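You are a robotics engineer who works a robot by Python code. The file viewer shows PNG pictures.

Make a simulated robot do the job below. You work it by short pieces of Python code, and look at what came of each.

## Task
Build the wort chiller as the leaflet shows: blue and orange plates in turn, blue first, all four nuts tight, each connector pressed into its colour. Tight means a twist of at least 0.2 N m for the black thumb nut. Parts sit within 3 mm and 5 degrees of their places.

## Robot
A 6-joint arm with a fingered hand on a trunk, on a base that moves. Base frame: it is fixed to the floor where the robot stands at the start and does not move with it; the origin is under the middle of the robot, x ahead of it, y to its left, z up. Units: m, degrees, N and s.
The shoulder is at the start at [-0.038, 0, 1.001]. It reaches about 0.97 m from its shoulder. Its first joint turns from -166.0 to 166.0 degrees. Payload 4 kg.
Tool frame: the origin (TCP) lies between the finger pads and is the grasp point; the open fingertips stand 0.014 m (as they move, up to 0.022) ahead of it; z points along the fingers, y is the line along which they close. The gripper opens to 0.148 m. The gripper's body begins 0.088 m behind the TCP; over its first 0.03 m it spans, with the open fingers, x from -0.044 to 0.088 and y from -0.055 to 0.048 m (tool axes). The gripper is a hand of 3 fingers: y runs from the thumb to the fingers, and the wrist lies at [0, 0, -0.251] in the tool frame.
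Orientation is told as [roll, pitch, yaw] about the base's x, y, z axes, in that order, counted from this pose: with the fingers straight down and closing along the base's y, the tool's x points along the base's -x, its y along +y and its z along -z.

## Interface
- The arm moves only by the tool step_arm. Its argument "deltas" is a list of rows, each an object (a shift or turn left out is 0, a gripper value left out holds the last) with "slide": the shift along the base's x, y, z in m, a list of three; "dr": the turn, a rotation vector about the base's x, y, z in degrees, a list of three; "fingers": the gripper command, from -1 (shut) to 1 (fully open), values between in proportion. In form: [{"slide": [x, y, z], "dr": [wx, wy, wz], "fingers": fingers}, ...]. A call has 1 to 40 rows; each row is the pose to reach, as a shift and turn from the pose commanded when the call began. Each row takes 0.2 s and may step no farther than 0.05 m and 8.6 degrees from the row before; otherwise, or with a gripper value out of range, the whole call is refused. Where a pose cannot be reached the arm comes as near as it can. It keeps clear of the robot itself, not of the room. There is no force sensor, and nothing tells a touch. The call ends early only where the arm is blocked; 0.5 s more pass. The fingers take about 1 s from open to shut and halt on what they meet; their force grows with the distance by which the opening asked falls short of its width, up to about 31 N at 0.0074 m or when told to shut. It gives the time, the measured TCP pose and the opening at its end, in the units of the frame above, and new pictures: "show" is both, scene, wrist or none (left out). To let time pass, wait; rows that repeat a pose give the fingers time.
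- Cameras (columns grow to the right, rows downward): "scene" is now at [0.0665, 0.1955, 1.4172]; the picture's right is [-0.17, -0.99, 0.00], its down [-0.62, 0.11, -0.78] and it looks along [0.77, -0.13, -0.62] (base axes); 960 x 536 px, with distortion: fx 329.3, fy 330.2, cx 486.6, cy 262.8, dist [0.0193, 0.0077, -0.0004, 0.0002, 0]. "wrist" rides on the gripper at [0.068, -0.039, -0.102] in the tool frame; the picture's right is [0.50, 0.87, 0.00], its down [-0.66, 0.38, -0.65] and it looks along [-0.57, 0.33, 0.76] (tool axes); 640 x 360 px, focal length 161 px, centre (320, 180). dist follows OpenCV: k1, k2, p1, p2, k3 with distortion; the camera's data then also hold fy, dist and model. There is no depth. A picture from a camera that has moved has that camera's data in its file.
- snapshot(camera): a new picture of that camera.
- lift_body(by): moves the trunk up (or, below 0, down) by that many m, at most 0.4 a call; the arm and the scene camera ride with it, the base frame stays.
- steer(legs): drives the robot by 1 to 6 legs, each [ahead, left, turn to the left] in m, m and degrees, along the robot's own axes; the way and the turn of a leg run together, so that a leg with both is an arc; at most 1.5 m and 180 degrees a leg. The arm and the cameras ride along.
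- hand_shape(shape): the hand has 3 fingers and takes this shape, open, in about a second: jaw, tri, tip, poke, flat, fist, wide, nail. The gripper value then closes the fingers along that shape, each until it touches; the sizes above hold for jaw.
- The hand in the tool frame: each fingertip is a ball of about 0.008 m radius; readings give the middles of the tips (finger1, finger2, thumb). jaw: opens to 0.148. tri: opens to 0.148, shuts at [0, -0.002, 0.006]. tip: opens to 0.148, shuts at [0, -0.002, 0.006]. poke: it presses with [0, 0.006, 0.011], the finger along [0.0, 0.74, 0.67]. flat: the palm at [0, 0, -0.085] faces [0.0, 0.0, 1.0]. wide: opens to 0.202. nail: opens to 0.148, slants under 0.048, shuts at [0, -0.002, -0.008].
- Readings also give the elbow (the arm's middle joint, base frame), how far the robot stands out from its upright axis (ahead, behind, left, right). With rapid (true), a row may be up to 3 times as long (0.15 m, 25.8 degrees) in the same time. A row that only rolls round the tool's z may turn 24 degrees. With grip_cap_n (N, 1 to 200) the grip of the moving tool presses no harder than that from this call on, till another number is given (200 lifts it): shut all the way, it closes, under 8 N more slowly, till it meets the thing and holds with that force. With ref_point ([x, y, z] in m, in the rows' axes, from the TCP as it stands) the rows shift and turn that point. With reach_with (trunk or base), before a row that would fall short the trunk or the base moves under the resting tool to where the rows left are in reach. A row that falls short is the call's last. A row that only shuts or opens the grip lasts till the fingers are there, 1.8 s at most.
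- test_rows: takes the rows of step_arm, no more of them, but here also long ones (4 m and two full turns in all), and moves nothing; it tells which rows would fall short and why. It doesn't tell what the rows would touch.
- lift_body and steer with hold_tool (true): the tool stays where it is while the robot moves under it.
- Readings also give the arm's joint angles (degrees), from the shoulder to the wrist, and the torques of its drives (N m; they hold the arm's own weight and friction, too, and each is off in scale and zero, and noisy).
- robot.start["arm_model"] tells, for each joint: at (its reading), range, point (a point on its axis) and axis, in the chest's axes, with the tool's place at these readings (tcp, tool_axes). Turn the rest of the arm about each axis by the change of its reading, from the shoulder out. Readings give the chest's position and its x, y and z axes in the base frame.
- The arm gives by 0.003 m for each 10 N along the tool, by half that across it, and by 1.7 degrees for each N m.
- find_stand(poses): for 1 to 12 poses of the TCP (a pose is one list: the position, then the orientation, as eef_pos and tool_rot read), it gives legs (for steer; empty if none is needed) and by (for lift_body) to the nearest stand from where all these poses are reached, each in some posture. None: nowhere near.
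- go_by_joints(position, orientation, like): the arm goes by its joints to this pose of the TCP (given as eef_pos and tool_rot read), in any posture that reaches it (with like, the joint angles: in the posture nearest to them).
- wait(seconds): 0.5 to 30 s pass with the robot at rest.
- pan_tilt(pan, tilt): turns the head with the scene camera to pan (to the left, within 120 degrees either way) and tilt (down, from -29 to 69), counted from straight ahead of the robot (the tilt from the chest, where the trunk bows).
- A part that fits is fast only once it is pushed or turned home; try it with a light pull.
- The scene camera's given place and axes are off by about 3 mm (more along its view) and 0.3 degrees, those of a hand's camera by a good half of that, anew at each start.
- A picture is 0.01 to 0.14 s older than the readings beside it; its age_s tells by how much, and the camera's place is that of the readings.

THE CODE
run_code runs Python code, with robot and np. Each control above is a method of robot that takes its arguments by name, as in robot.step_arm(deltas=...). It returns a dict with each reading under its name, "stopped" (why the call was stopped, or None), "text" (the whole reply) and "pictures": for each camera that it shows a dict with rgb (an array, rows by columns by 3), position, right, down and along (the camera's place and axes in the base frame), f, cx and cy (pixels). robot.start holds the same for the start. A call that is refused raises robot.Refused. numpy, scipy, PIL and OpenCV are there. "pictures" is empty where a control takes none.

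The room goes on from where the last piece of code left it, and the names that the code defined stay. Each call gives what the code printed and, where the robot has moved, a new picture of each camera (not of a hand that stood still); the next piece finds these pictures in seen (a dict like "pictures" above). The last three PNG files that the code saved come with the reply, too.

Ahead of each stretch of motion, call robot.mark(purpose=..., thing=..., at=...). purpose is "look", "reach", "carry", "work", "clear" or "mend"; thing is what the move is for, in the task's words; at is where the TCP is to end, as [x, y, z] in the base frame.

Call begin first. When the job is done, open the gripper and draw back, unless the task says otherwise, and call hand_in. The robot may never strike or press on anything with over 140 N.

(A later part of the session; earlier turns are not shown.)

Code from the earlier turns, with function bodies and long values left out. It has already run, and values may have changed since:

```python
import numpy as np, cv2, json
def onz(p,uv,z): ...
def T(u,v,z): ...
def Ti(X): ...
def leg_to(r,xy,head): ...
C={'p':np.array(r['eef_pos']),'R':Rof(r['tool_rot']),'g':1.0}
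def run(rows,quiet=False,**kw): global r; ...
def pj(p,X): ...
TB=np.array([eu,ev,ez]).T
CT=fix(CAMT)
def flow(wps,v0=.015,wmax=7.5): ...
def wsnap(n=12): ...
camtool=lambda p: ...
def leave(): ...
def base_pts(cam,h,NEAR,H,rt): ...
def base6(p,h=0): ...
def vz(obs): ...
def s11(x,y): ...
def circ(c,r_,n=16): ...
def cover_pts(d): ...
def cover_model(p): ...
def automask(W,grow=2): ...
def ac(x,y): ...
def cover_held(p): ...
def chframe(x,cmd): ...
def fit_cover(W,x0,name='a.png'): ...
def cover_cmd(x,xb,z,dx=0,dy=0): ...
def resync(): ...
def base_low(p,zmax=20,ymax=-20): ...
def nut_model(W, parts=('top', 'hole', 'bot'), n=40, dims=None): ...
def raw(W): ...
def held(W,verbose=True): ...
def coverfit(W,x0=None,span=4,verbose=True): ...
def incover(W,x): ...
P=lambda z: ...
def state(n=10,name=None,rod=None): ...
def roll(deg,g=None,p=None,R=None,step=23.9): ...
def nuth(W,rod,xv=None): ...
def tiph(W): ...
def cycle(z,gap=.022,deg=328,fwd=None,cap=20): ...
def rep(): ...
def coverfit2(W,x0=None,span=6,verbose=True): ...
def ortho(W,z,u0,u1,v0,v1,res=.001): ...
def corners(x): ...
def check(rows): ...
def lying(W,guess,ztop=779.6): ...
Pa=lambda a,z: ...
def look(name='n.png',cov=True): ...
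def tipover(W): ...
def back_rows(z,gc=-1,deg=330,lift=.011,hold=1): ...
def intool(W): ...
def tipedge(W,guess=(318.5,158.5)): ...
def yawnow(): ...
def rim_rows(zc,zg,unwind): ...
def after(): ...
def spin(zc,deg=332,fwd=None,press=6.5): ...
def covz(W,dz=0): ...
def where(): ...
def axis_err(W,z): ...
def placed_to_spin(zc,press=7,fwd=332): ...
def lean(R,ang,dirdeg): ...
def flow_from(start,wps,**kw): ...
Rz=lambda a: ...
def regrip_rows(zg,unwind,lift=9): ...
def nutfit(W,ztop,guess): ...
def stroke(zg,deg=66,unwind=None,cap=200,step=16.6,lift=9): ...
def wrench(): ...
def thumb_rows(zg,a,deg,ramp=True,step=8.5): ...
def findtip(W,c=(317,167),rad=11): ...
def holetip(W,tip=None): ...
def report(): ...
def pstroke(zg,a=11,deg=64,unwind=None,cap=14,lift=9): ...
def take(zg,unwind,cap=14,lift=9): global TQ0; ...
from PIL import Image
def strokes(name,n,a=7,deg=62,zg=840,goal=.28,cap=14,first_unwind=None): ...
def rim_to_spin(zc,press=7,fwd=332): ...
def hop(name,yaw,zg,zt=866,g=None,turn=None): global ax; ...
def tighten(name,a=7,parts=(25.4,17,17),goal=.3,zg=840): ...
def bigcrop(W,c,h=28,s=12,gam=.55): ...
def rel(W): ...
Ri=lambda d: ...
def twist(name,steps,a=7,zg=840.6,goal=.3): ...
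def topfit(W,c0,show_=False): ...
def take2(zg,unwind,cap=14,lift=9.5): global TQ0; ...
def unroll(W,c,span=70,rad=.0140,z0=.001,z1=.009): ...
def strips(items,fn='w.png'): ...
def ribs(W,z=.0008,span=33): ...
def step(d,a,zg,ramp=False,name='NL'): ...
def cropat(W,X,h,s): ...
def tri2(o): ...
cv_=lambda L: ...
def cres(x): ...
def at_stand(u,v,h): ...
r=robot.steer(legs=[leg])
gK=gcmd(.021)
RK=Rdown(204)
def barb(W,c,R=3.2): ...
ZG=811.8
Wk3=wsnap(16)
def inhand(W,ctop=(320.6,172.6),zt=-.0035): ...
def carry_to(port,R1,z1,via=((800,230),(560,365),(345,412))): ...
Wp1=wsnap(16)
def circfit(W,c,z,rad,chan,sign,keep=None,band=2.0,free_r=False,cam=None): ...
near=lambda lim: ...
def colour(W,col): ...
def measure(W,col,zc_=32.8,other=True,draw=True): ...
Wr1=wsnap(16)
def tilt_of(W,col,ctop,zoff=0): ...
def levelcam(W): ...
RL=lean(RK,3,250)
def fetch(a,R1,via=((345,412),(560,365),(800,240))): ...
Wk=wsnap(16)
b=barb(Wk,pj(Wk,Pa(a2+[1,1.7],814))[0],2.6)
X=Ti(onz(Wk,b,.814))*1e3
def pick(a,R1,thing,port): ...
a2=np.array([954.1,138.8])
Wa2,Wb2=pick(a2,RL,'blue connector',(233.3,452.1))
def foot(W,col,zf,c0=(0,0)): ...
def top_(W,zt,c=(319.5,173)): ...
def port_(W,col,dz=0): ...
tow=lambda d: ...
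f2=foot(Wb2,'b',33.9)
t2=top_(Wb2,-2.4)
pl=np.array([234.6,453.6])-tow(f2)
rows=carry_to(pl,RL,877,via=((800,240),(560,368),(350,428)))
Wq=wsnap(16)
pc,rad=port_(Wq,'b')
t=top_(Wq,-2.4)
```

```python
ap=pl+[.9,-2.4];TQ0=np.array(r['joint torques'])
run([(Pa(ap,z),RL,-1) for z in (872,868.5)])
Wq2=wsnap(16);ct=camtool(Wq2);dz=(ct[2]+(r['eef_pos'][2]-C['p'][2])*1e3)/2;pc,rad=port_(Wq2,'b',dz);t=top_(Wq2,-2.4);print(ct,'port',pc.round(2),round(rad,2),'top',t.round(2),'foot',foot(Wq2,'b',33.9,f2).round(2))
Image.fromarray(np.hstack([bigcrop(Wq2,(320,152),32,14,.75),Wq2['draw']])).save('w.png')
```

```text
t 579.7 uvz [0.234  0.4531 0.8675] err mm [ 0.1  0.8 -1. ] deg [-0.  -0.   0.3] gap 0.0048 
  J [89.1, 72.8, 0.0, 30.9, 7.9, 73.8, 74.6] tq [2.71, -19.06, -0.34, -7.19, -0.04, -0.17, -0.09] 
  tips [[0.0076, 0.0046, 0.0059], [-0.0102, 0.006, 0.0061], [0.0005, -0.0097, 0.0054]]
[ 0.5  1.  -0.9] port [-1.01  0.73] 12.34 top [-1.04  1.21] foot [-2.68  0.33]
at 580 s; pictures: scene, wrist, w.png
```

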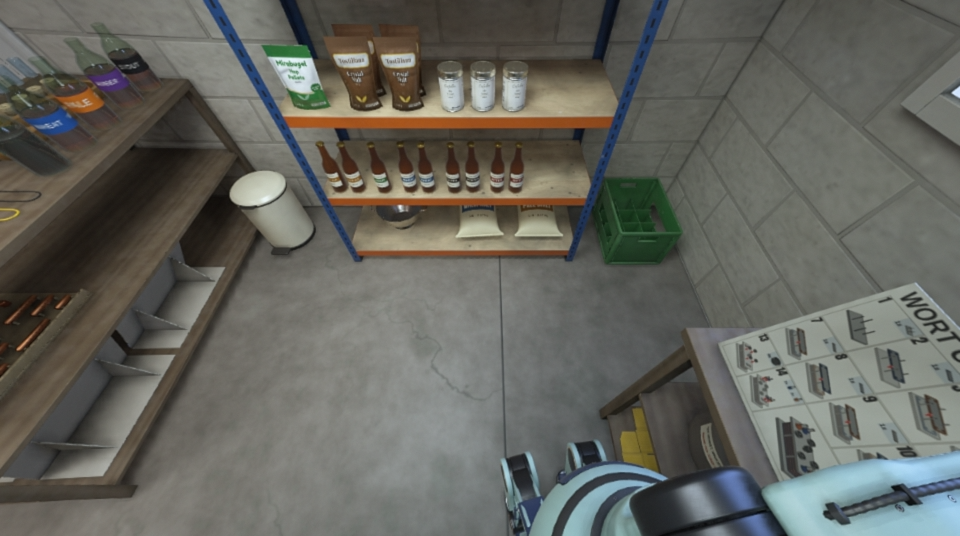

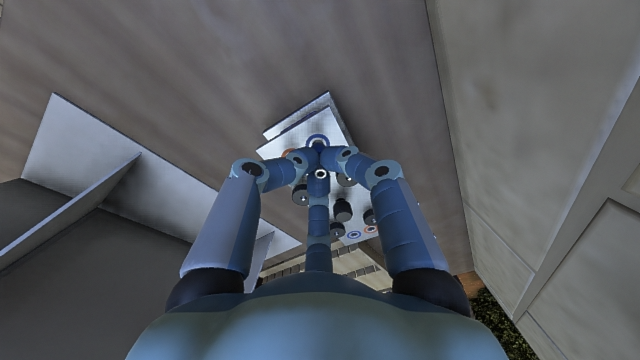

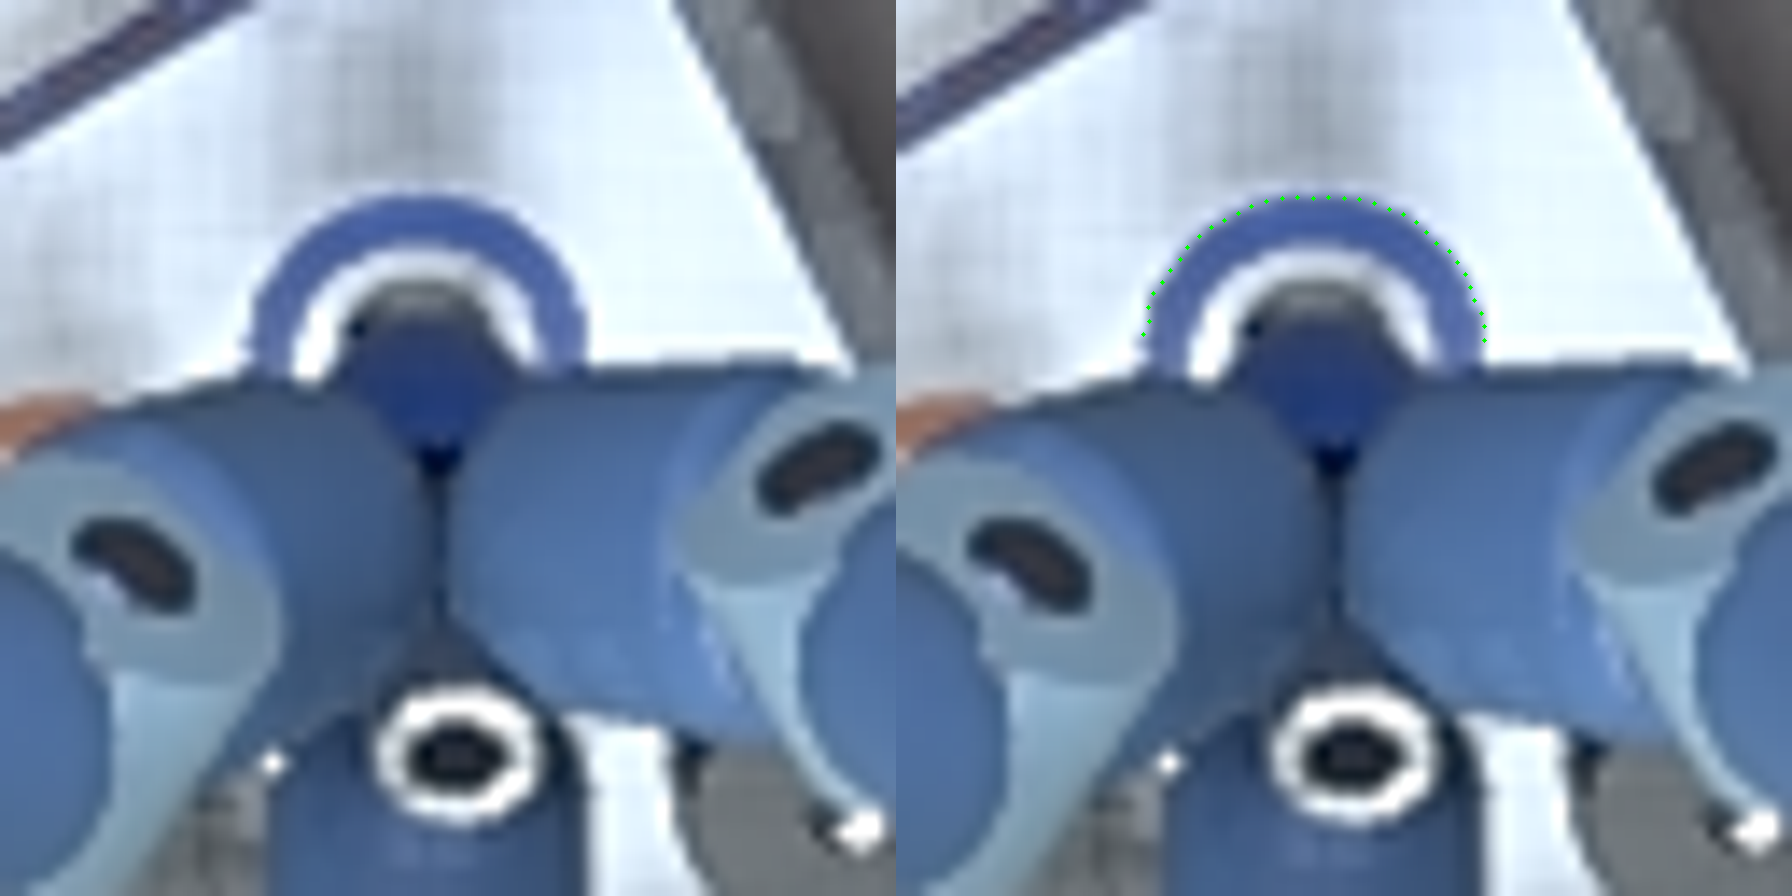

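```python
robot.mark(purpose='work',thing='blue connector',at=[float(x) for x in Pa(ap,856)])
ap=ap+[-.2,-.2]
run([(Pa(ap,z),RL,-1) for z in (865,861,856,851,846)]);rep();print(wrench().round(1))
Wq3=wsnap(16);ct=camtool(Wq3);dz=(ct[2]+(r['eef_pos'][2]-C['p'][2])*1e3)/2;pc,rad=port_(Wq3,'b',dz);zf=C['p'][2]*1e3+dz-823.3;print(ct,'port',pc.round(2),'top',top_(Wq3,zf-36.3,(320,175)).round(2),'hand over cover',round(zf,1))
Image.fromarray(np.hstack([bigcrop(Wq3,(320,156),32,14,.75),Wq3['draw']])).save('w.png')
```

```text
t 581.1 uvz [0.2317 0.4518 0.8556] err mm [-2.  -0.2  9.6] deg [ 0.4 -0.1  0.1] gap 0.0063 
  J [88.9, 73.2, 0.0, 32.1, 7.9, 71.8, 74.5] tq [2.03, -10.03, -0.35, -1.01, -0.21, 0.13, -0.1] 
  tips [[0.0076, 0.0046, 0.0059], [-0.0093, 0.0059, 0.0049], [0.0002, -0.0077, 0.005]]
t 581.1 J7 74.5 tq [2.03, -10.03, -0.35, -1.01, -0.21, 0.13, -0.1] gap 0.0063 r [ 8.9 11.   7.7] ang [ 1. -2.  1.] z [5.9 4.9 5. ]
[-1.3  0.6 13.5]
[-1.   0.4  9.8] port [-0.85  1.11] top [-1.46  1.69] hand over cover 32.4
at 581 s; pictures: scene, wrist, w.png
```

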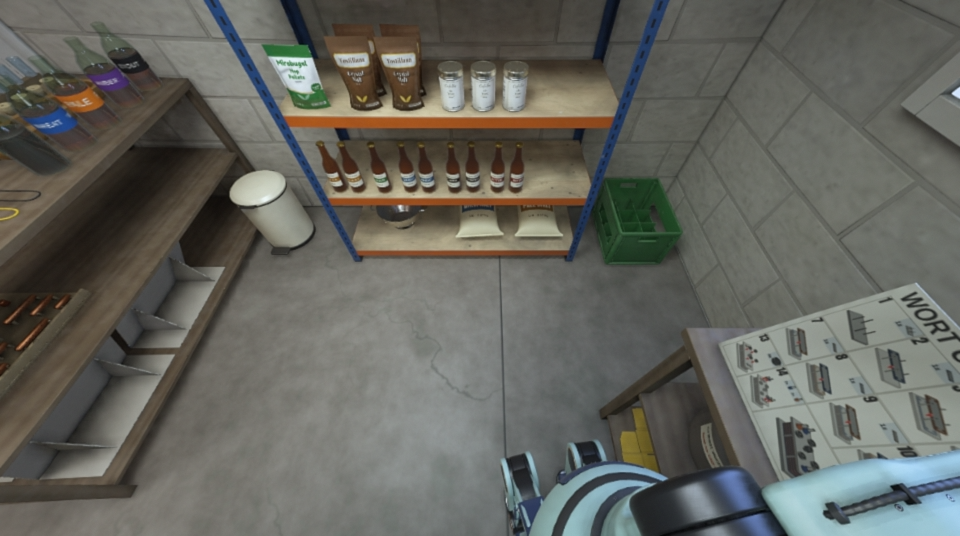

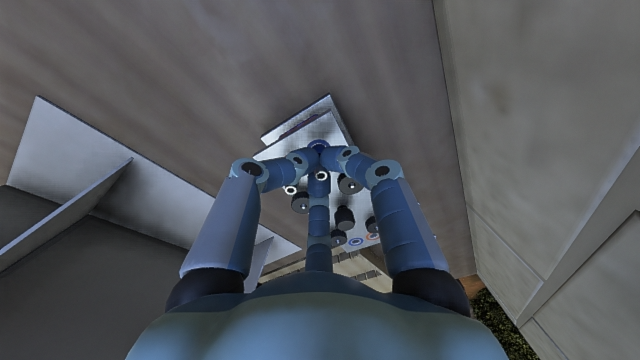

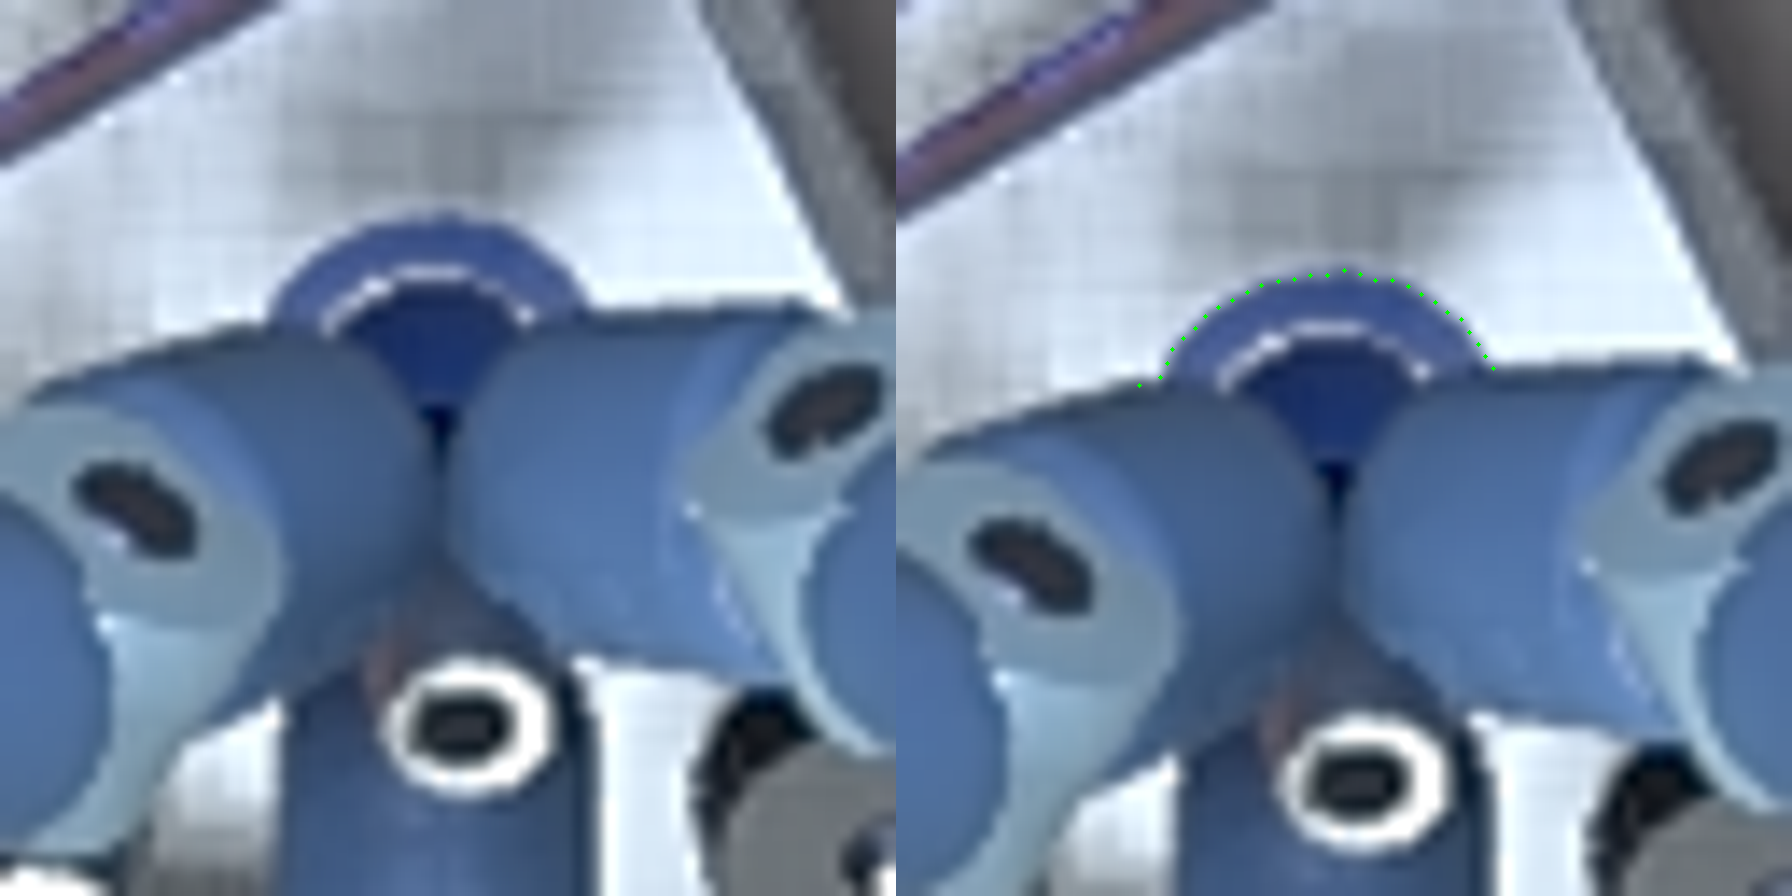

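```python
def seat_state(col,c=(320,174)):
    W=wsnap(16);ct=camtool(W);dz=(ct[2]+(r['eef_pos'][2]-C['p'][2])*1e3)/2;pc,rad=port_(W,col,dz);zf=C['p'][2]*1e3+dz-823.3;t=top_(W,zf-36.3,c)
    print('force',wrench().round(1),'hand over cover',round(zf,1),'port',pc.round(2),'top',t.round(2),'lean of top (u,v)',tow(t-pc).round(2));return W,tow(t-pc)
run([(Pa(ap,z),RL,-1) for z in (840,848,857,862)]);rep()
Wq4,d4=seat_state('b',(320,173))
Image.fromarray(np.hstack([bigcrop(Wq3,(320,156),32,14,.75),bigcrop(Wq4,(320,156),32,14,.75)])).save('w.png')
```

```text
t 582.2 uvz [0.2346 0.4532 0.8572] err mm [ 0.9  1.2 -4.8] deg [-0.2 -0.1  0.3] gap 0.0053 
  J [89.0, 73.1, 0.0, 31.8, 7.9, 72.8, 74.5] tq [3.66, -21.94, -0.28, -9.1, -0.08, -0.11, -0.13] 
  tips [[0.0097, 0.0049, 0.0059], [-0.0106, 0.005, 0.0054], [-0.0002, -0.0102, 0.0059]]
t 582.2 J7 74.5 tq [3.66, -21.94, -0.28, -9.1, -0.08, -0.11, -0.13] gap 0.0053 r [10.9 11.7 10.2] ang [-3.  5. -1.] z [5.9 5.4 5.9]
force [-0.3  0.2 -4.6] hand over cover 34.6 port [-0.18  0.3 ] top [-1.81  1.16] lean of top (u,v) [ 1.45 -1.14]
at 582 s; pictures: scene, wrist, w.png
```

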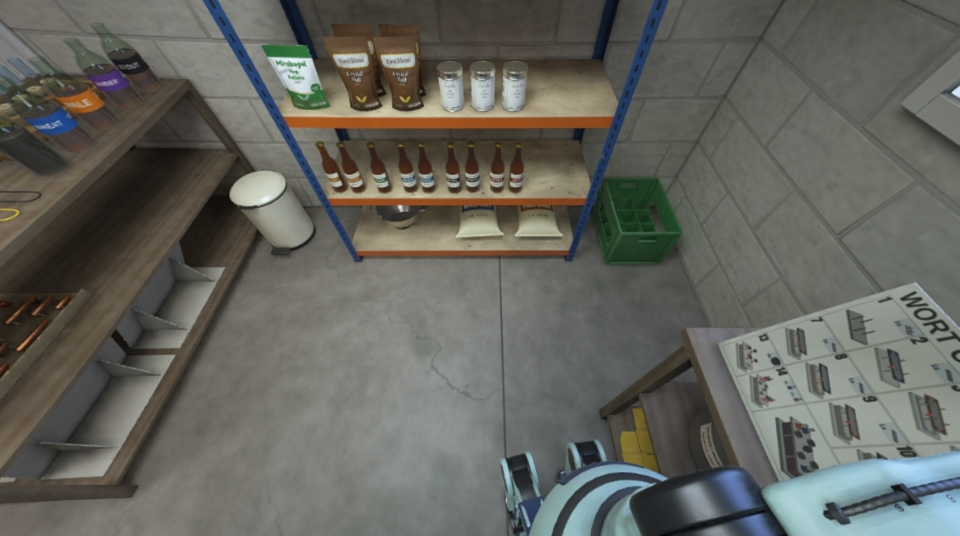

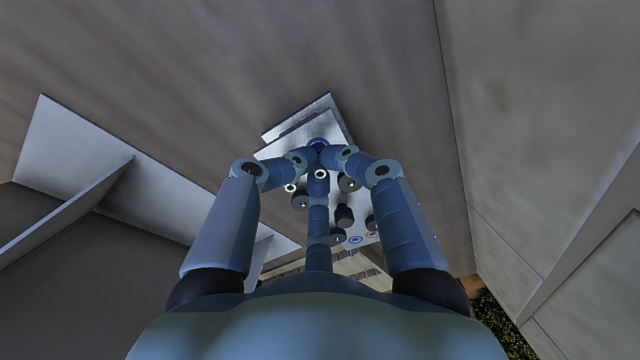

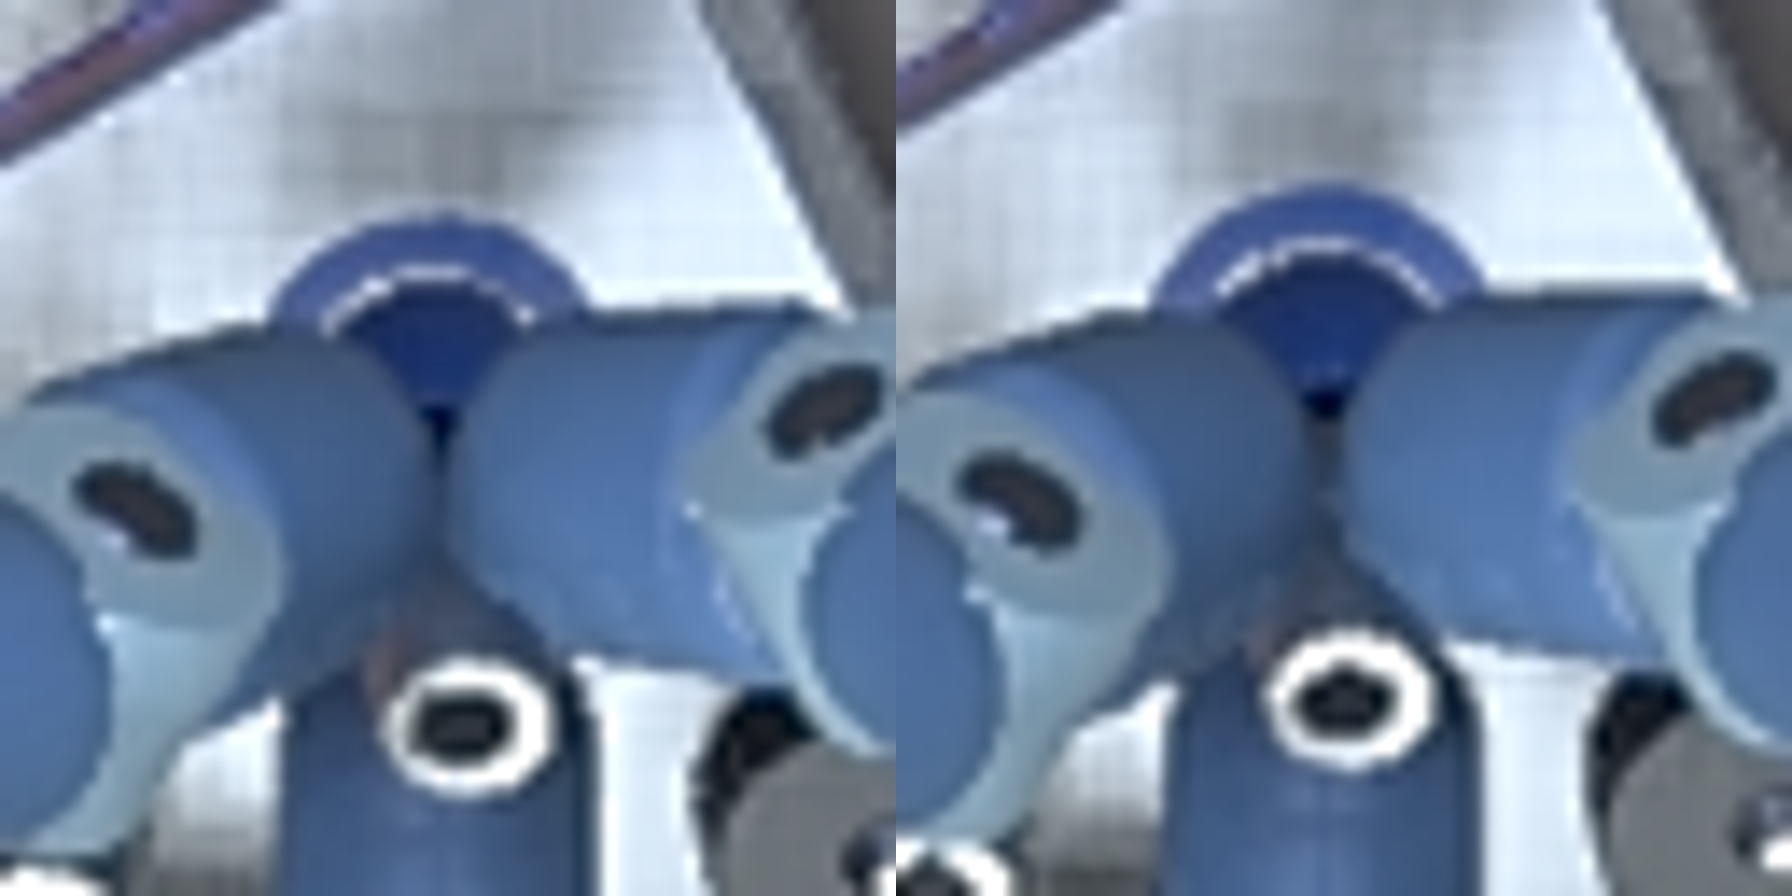

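```python
robot.mark(purpose='clear',thing='blue connector',at=[float(x) for x in Pa(ap,885)])
ar=ap+[-1.0,1.0]
run([(Pa(ar,857.5),RL,-1),(Pa(ar,857.5),RL,gK),(Pa(ar,869),RL,gK),(Pa(ar,886),RL,gK)])
Wr2=wsnap(20)
def lean_free(W,col,c):
    cam=levelcam(W);ct=camtool(W);pc,rad=port_(W,col,0);zp=W['cmd'][0][2]*1e3-823.3;t=top_(W,zp-36.3,c);d=tow(t-pc);print('top - foot',d.round(2),'tilt',np.degrees(np.arctan(np.hypot(*d)/36.3)).round(1))
b=pj(Wr2,Pa(ar+tow([-1,.8]),859.6))[0];print(b);lean_free(Wr2,'b',b)
Image.fromarray(Wr2['rgb'][100:220,250:390]).resize((1400,1200),Image.BICUBIC).save('w.png')
```

```text
t 584.0 uvz [0.2324 0.4525 0.8853] err mm [-0.2 -0.5 -0.7] deg [-0.  -0.   0.2] gap 0.0218 
  J [89.3, 71.6, 0.0, 30.4, 7.8, 75.5, 74.5] tq [2.81, -18.56, -0.35, -6.79, -0.06, -0.13, -0.05] 
  tips [[0.016, 0.0088, 0.0059], [-0.016, 0.009, 0.0049], [-0.0003, -0.0173, 0.0056]]
[318.73   154.7727]
top - foot [ 0.96 -0.36] tilt 1.6
at 584 s; pictures: scene, wrist, w.png
```

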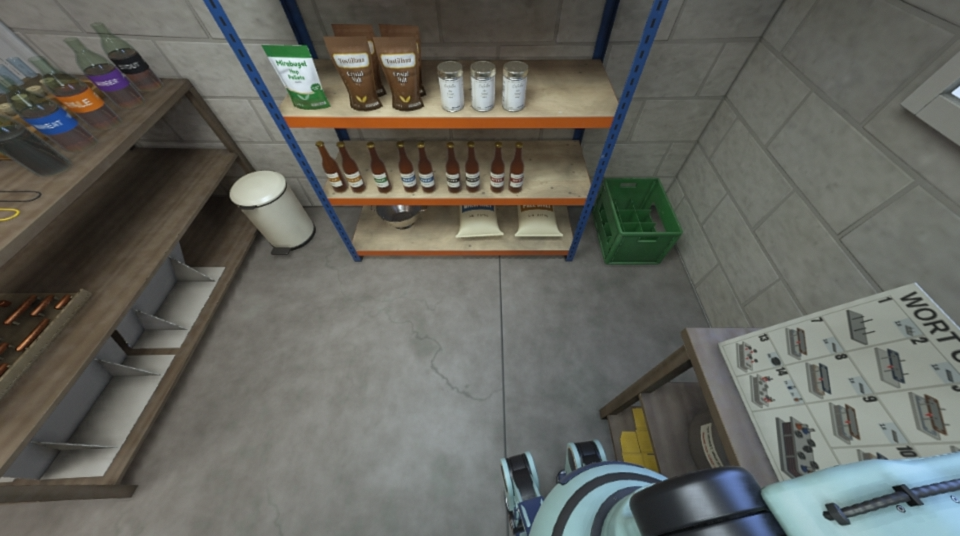

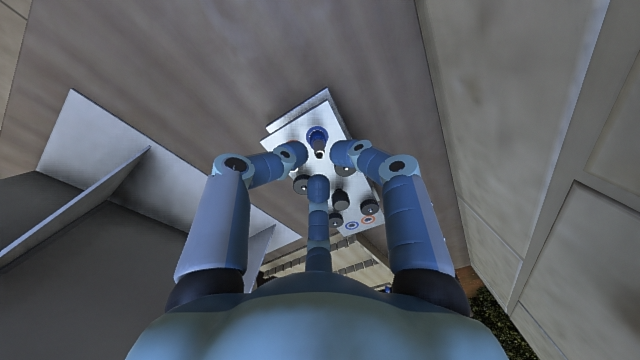

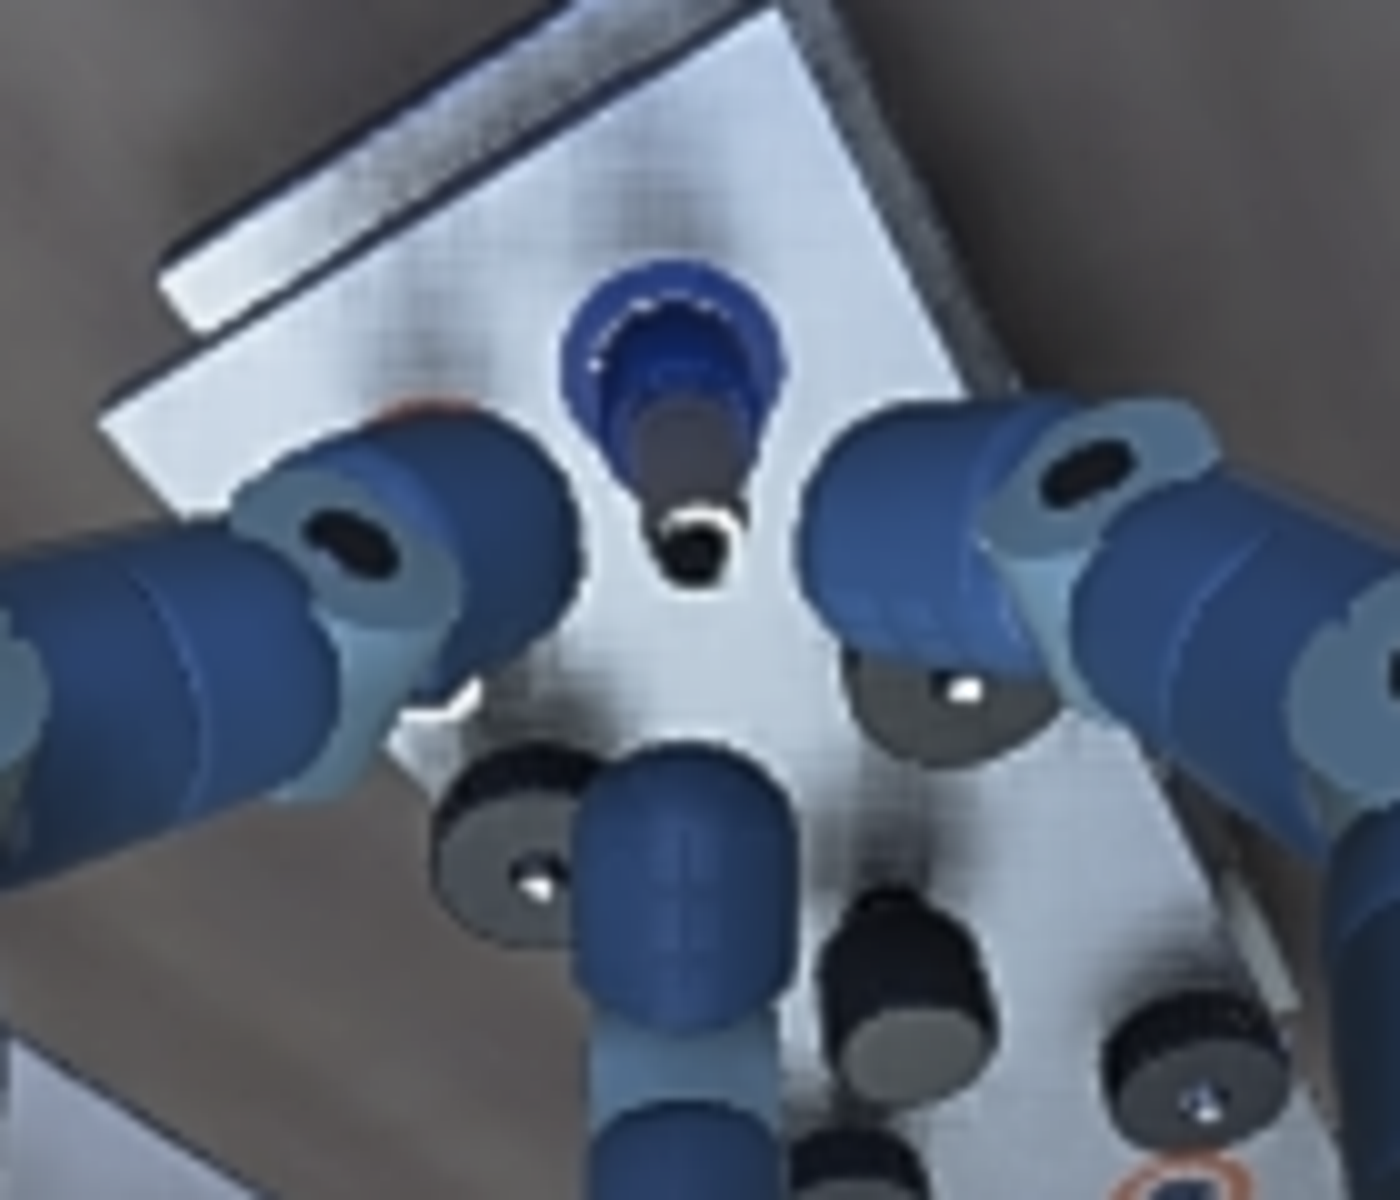

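```python
B4=barb(Wk,(509,33.5),7);B3=barb(Wk,(396,106),4);print([(Ti(onz(Wk,b,.814))*1e3).round(1) for b in (B3,B4)])
a4=Ti(onz(Wk,B4,.814))[:2]*1e3;a3=Ti(onz(Wk,B3,.814))[:2]*1e3
robot.mark(purpose='reach',thing='blue connector',at=[float(x) for x in Pa(a4,811.8)])
leg=leg_to(r,T(.485,-.2632,0),46.6+99.7);print(leg)
r=robot.steer(legs=[leg]);resync();where()
rows=fetch(a4,RK,via=((600,395),(800,325)));check(rows)
for p_,R_,g_ in rows: print((Ti(p_)*1e3).round(0),end=' ')
```

```text
[array([954.9, 208.6, 814. ]), array([955.8, 278.2, 814. ])]
[-0.15173451728252071, 0.026666913861553853, 0.10000000000002274]
robot uv [ 0.4843 -0.2651] h 99.9 tcp [0.3826 0.4518 0.8851] J [89.3, 71.7, 0.0, 30.2, 7.8, 75.6, 74.6] stopped None t 585.9
rows 19 clear 0.172 |J7| 73.0 |J1| 139.0 ik 0.0 elbow min 34.0 end [139.  76.   0.  44.   7.  67.  24.]
[398. 450. 897.] [425. 443. 898.] [455. 435. 898.] [487. 426. 898.] [522. 416. 898.] [560. 405. 898.] [599. 393. 898.] [640. 380. 898.] [683. 366. 898.] [725. 351. 898.] [766. 337. 896.] [807. 324. 893.] [844. 312. 889.] [878. 302. 883.] [908. 293. 877.] [934. 285. 872.] [953. 279. 861.] [956. 278. 846.] [956. 278. 836.]
at 586 s; pictures: scene, wrist
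```

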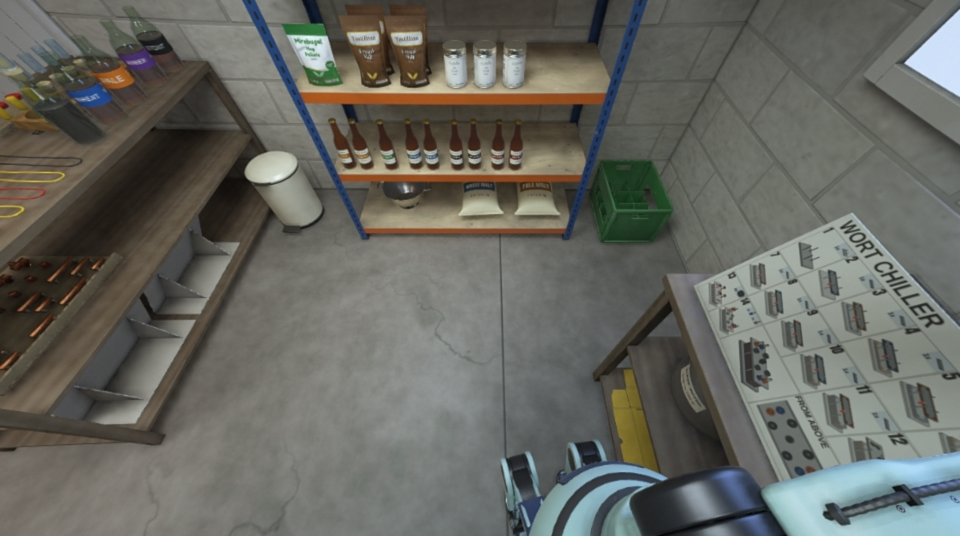

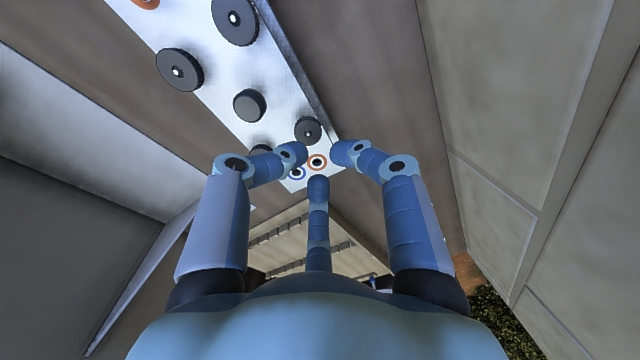

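```python
Wv=wsnap(16);camv=levelcam(Wv);zp=C['p'][2]*1e3-823.3;PP={}
for k,c in (('Rf',(317.5,162.3)),('Rn',(296.5,172.8))):
    c0=onz(camv,c,zp*1e-3)[:2]*1e3;cc,rad,p_,e=circfit(Wv,c0,zp,5.8,Wv['f32'].mean(2),1,cam=camv);PP[k]=Ti(C['p'])[:2]*1e3+tow(cc);print(k,PP[k].round(1),round(e,2))
# the same ports as found from the last stand, by the left ports and the cover's sizes
Ln_,Lf_=np.array([231.2,423.0]),np.array([234.6,453.2]);dv=(Lf_-Ln_)/np.linalg.norm(Lf_-Ln_);du=np.array([dv[1],-dv[0]]);print('expected',(Lf_+178*du).round(1),(Ln_+178*du).round(1))
run(rows);Wk=wsnap(16);print(camtool(Wk))
b=barb(Wk,pj(Wk,Pa(a4,814))[0],3.);X=Ti(onz(Wk,b,.814))*1e3;print(b,X)
Image.fromarray(Wk['rgb'][80:230,220:420]).resize((1200,900),Image.BICUBIC).save('w.png')
```

```text
Rf [410.2 431.7] 0.11
Rn [406.8 401.5] 0.17
expected [411.5 433.3] [408.1 403.1]
t 590.2 uvz [0.9572 0.2786 0.8372] err mm [1.4 0.5 1.2] deg [0.2 0.1 0.1] gap 0.0218 
  J [138.8, 75.9, 0.0, 44.3, 6.7, 66.8, 24.0] tq [1.84, -18.83, -0.3, -6.56, 0.01, -0.1, -0.15] 
  tips [[0.016, 0.0088, 0.0059], [-0.016, 0.009, 0.0049], [-0.0003, -0.0173, 0.0056]]
[1.4 1.4 0.9]
[319.1433 155.3902] [955.0079 277.8411 814.    ]
at 590 s; pictures: scene, wrist, w.png
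```

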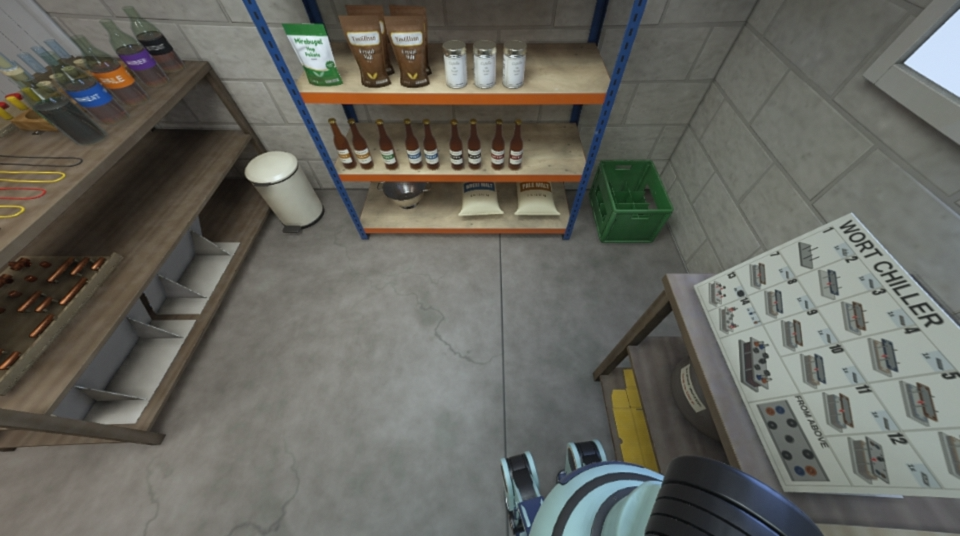

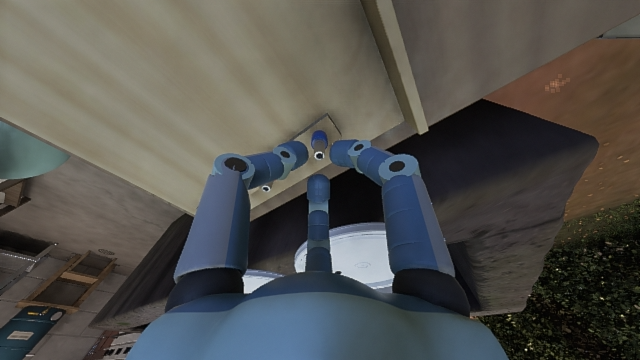

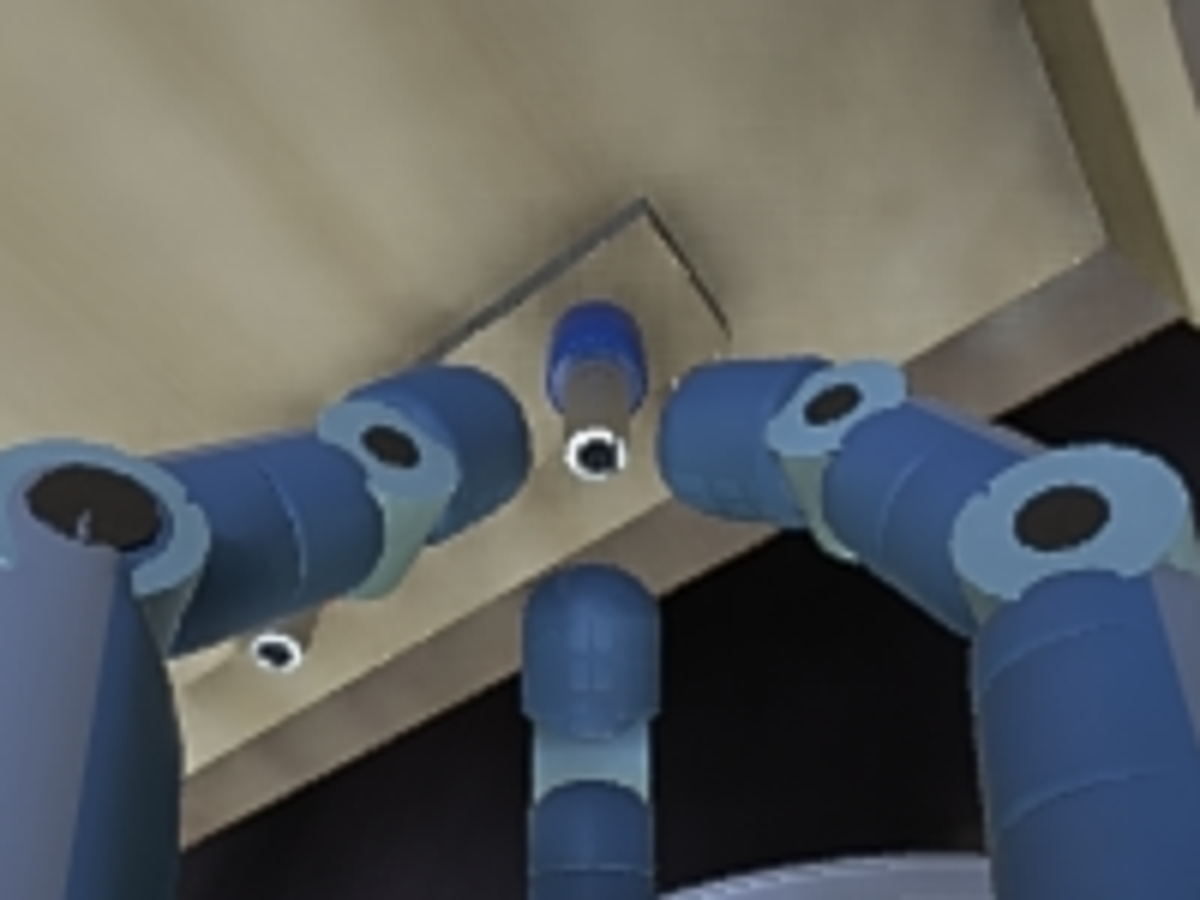

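```python
a3=Ti(onz(Wk,barb(Wk,(265.5,188),2.2),.814))[:2]*1e3;print('third',a3)
a4=np.array([955.3,277.3])
Wa4,Wb4=pick(a4,RK,'blue connector',PP['Rn'])
f4=foot(Wb4,'b',34.5);t4=top_(Wb4,-1.8);print('foot',f4.round(2),'top',t4.round(2),'hole',circfit(Wb4,(0,0),64.3+camtool(Wb4)[2],6.,Wb4['f32'].mean(2),1,cam=levelcam(Wb4))[0].round(2))
```

```text
third [954.618  207.5645]
t 592.6 J7 24.0 tq [1.7, -18.82, -0.36, -6.59, 0.03, -0.01, -0.1] gap 0.0041 r [ 9.7 10.5  9. ] ang [-3.  4. -3.] z [5.3 5.8 4.4]
t 593.8 J7 23.9 tq [1.48, -18.21, -0.28, -7.04, -0.01, -0.01, -0.05] gap 0.0041 r [ 9.7 12.   9. ] ang [-3.  2. -3.] z [5.3 6.  4.4]
z at grip 810.6 [-0.9  1.2 -0.5] [-0.  -0.5 -0.1]
foot [-2.25  1.03] top [-2.03  1.4 ] hole [0.5 1.8]
at 594 s; pictures: scene, wrist, w.png
```

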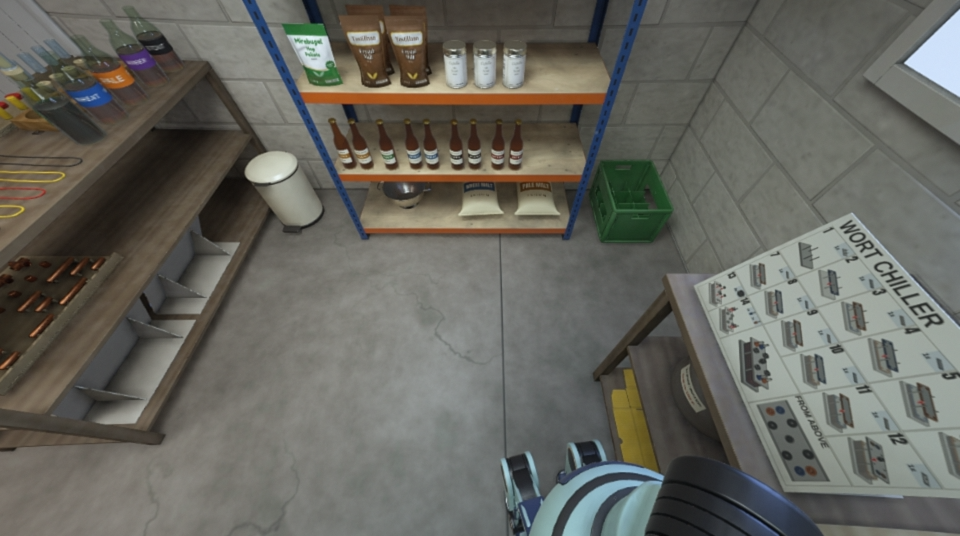

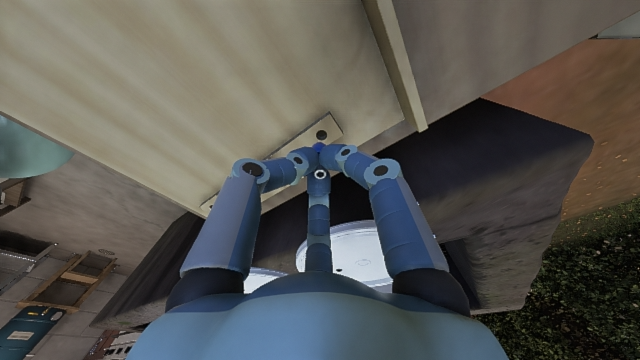

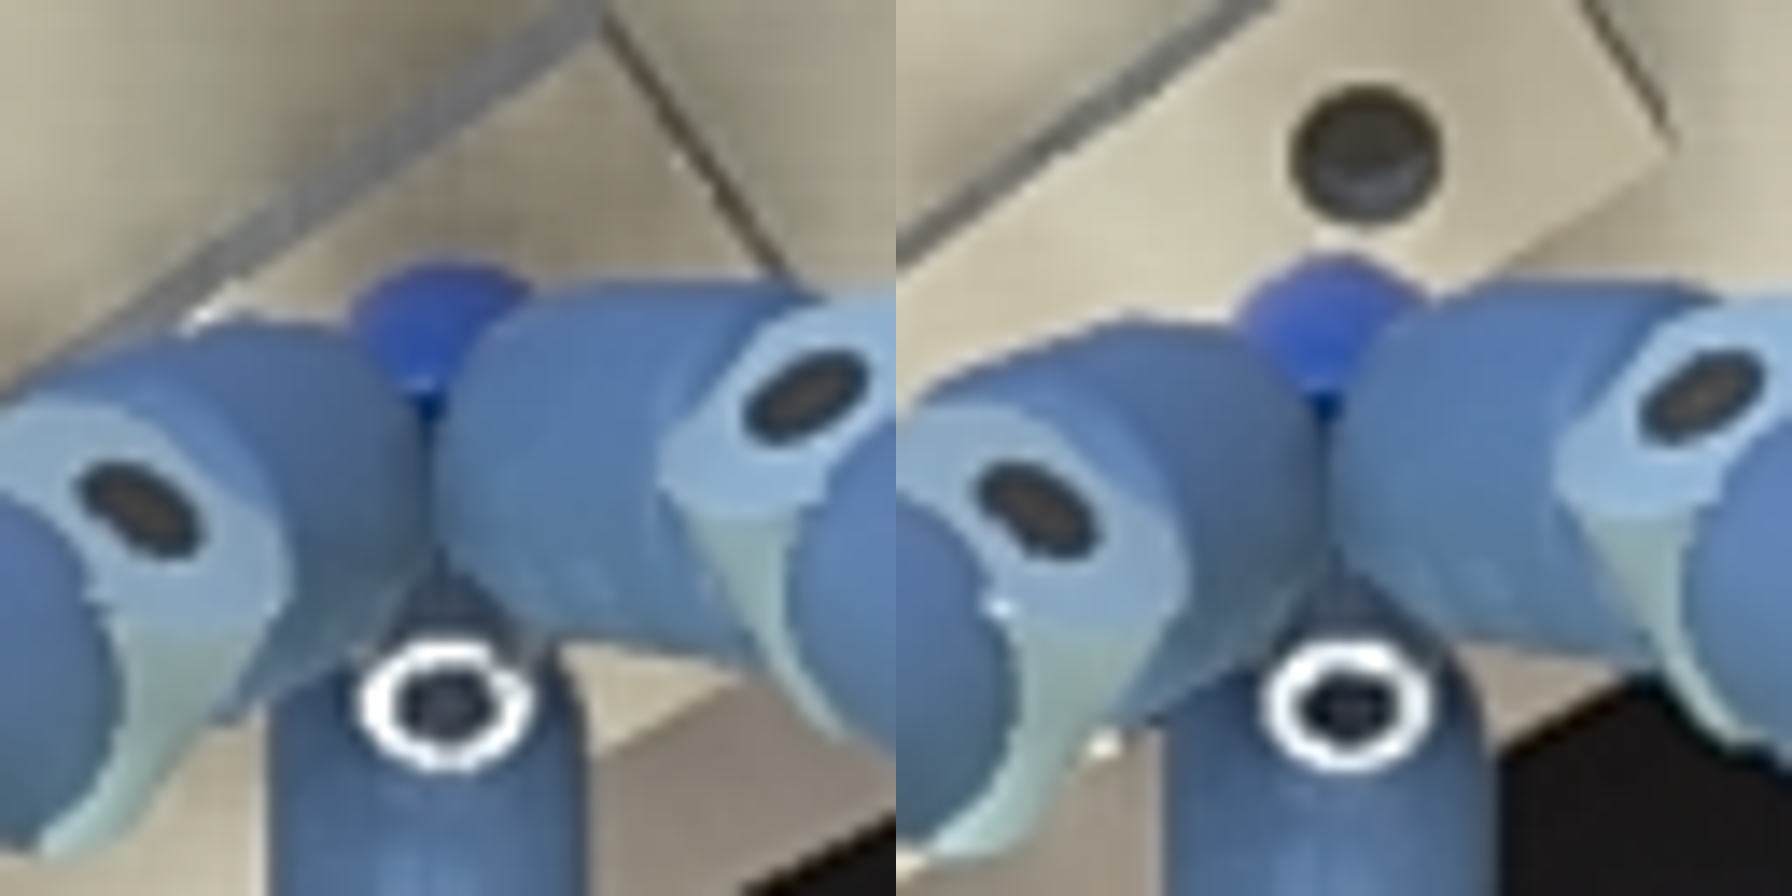

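```python
tg=np.array([-1.2,.7]);pl=PP['Rn']-tow(tg)+[-.3,0];print(pl)
rows=carry_to(pl,RK,870,via=((800,325),(600,380)));check(rows);run(rows);TQ0=np.array(r['joint torques'])
def look_port(col,zt,zf,f0):
    W=wsnap(16);ct=camtool(W);dz=(ct[2]+(r['eef_pos'][2]-C['p'][2])*1e3)/2;pc,rad=port_(W,col,dz);t=top_(W,zt,(320,173.5))
    print(ct,'port',pc.round(2),round(rad,2),'top',t.round(2),'foot',foot(W,col,zf,f0).round(2))
    Image.fromarray(np.hstack([bigcrop(W,(320,152),32,14,.75),W['draw']])).save('w.png');return W,pc,t
print(foot(Wb4,'b',33.3).round(2),top_(Wb4,-3.).round(2))
Wq,pc,t=look_port('b',-3.,33.3,tg)
```

```text
[405.337  402.2888]
rows 19 clear 0.173 |J7| 71.0 |J1| 138.0 ik 0.0 elbow min 45.0 end [91. 61.  0. 55. 10. 64. 71.]
t 598.1 uvz [0.4054 0.4024 0.8706] err mm [0.1 0.1 0.6] deg [0.2 0.1 0.1] gap 0.0042 
  J [90.7, 60.6, 0.0, 56.0, 10.3, 63.8, 70.5] tq [2.66, -17.63, -0.33, -6.63, 0.04, -0.17, -0.12] 
  tips [[0.0078, 0.0041, 0.0064], [-0.0106, 0.0057, 0.006], [0.0003, -0.0082, 0.0053]]
[-1.66  0.69] [-1.19  0.92]
[-0.6 -0.3  2. ] port [-0.36  1.56] 12.32 top [-1.08  1.56] foot [-1.94  0.21]
at 598 s; pictures: scene, wrist, w.png
```

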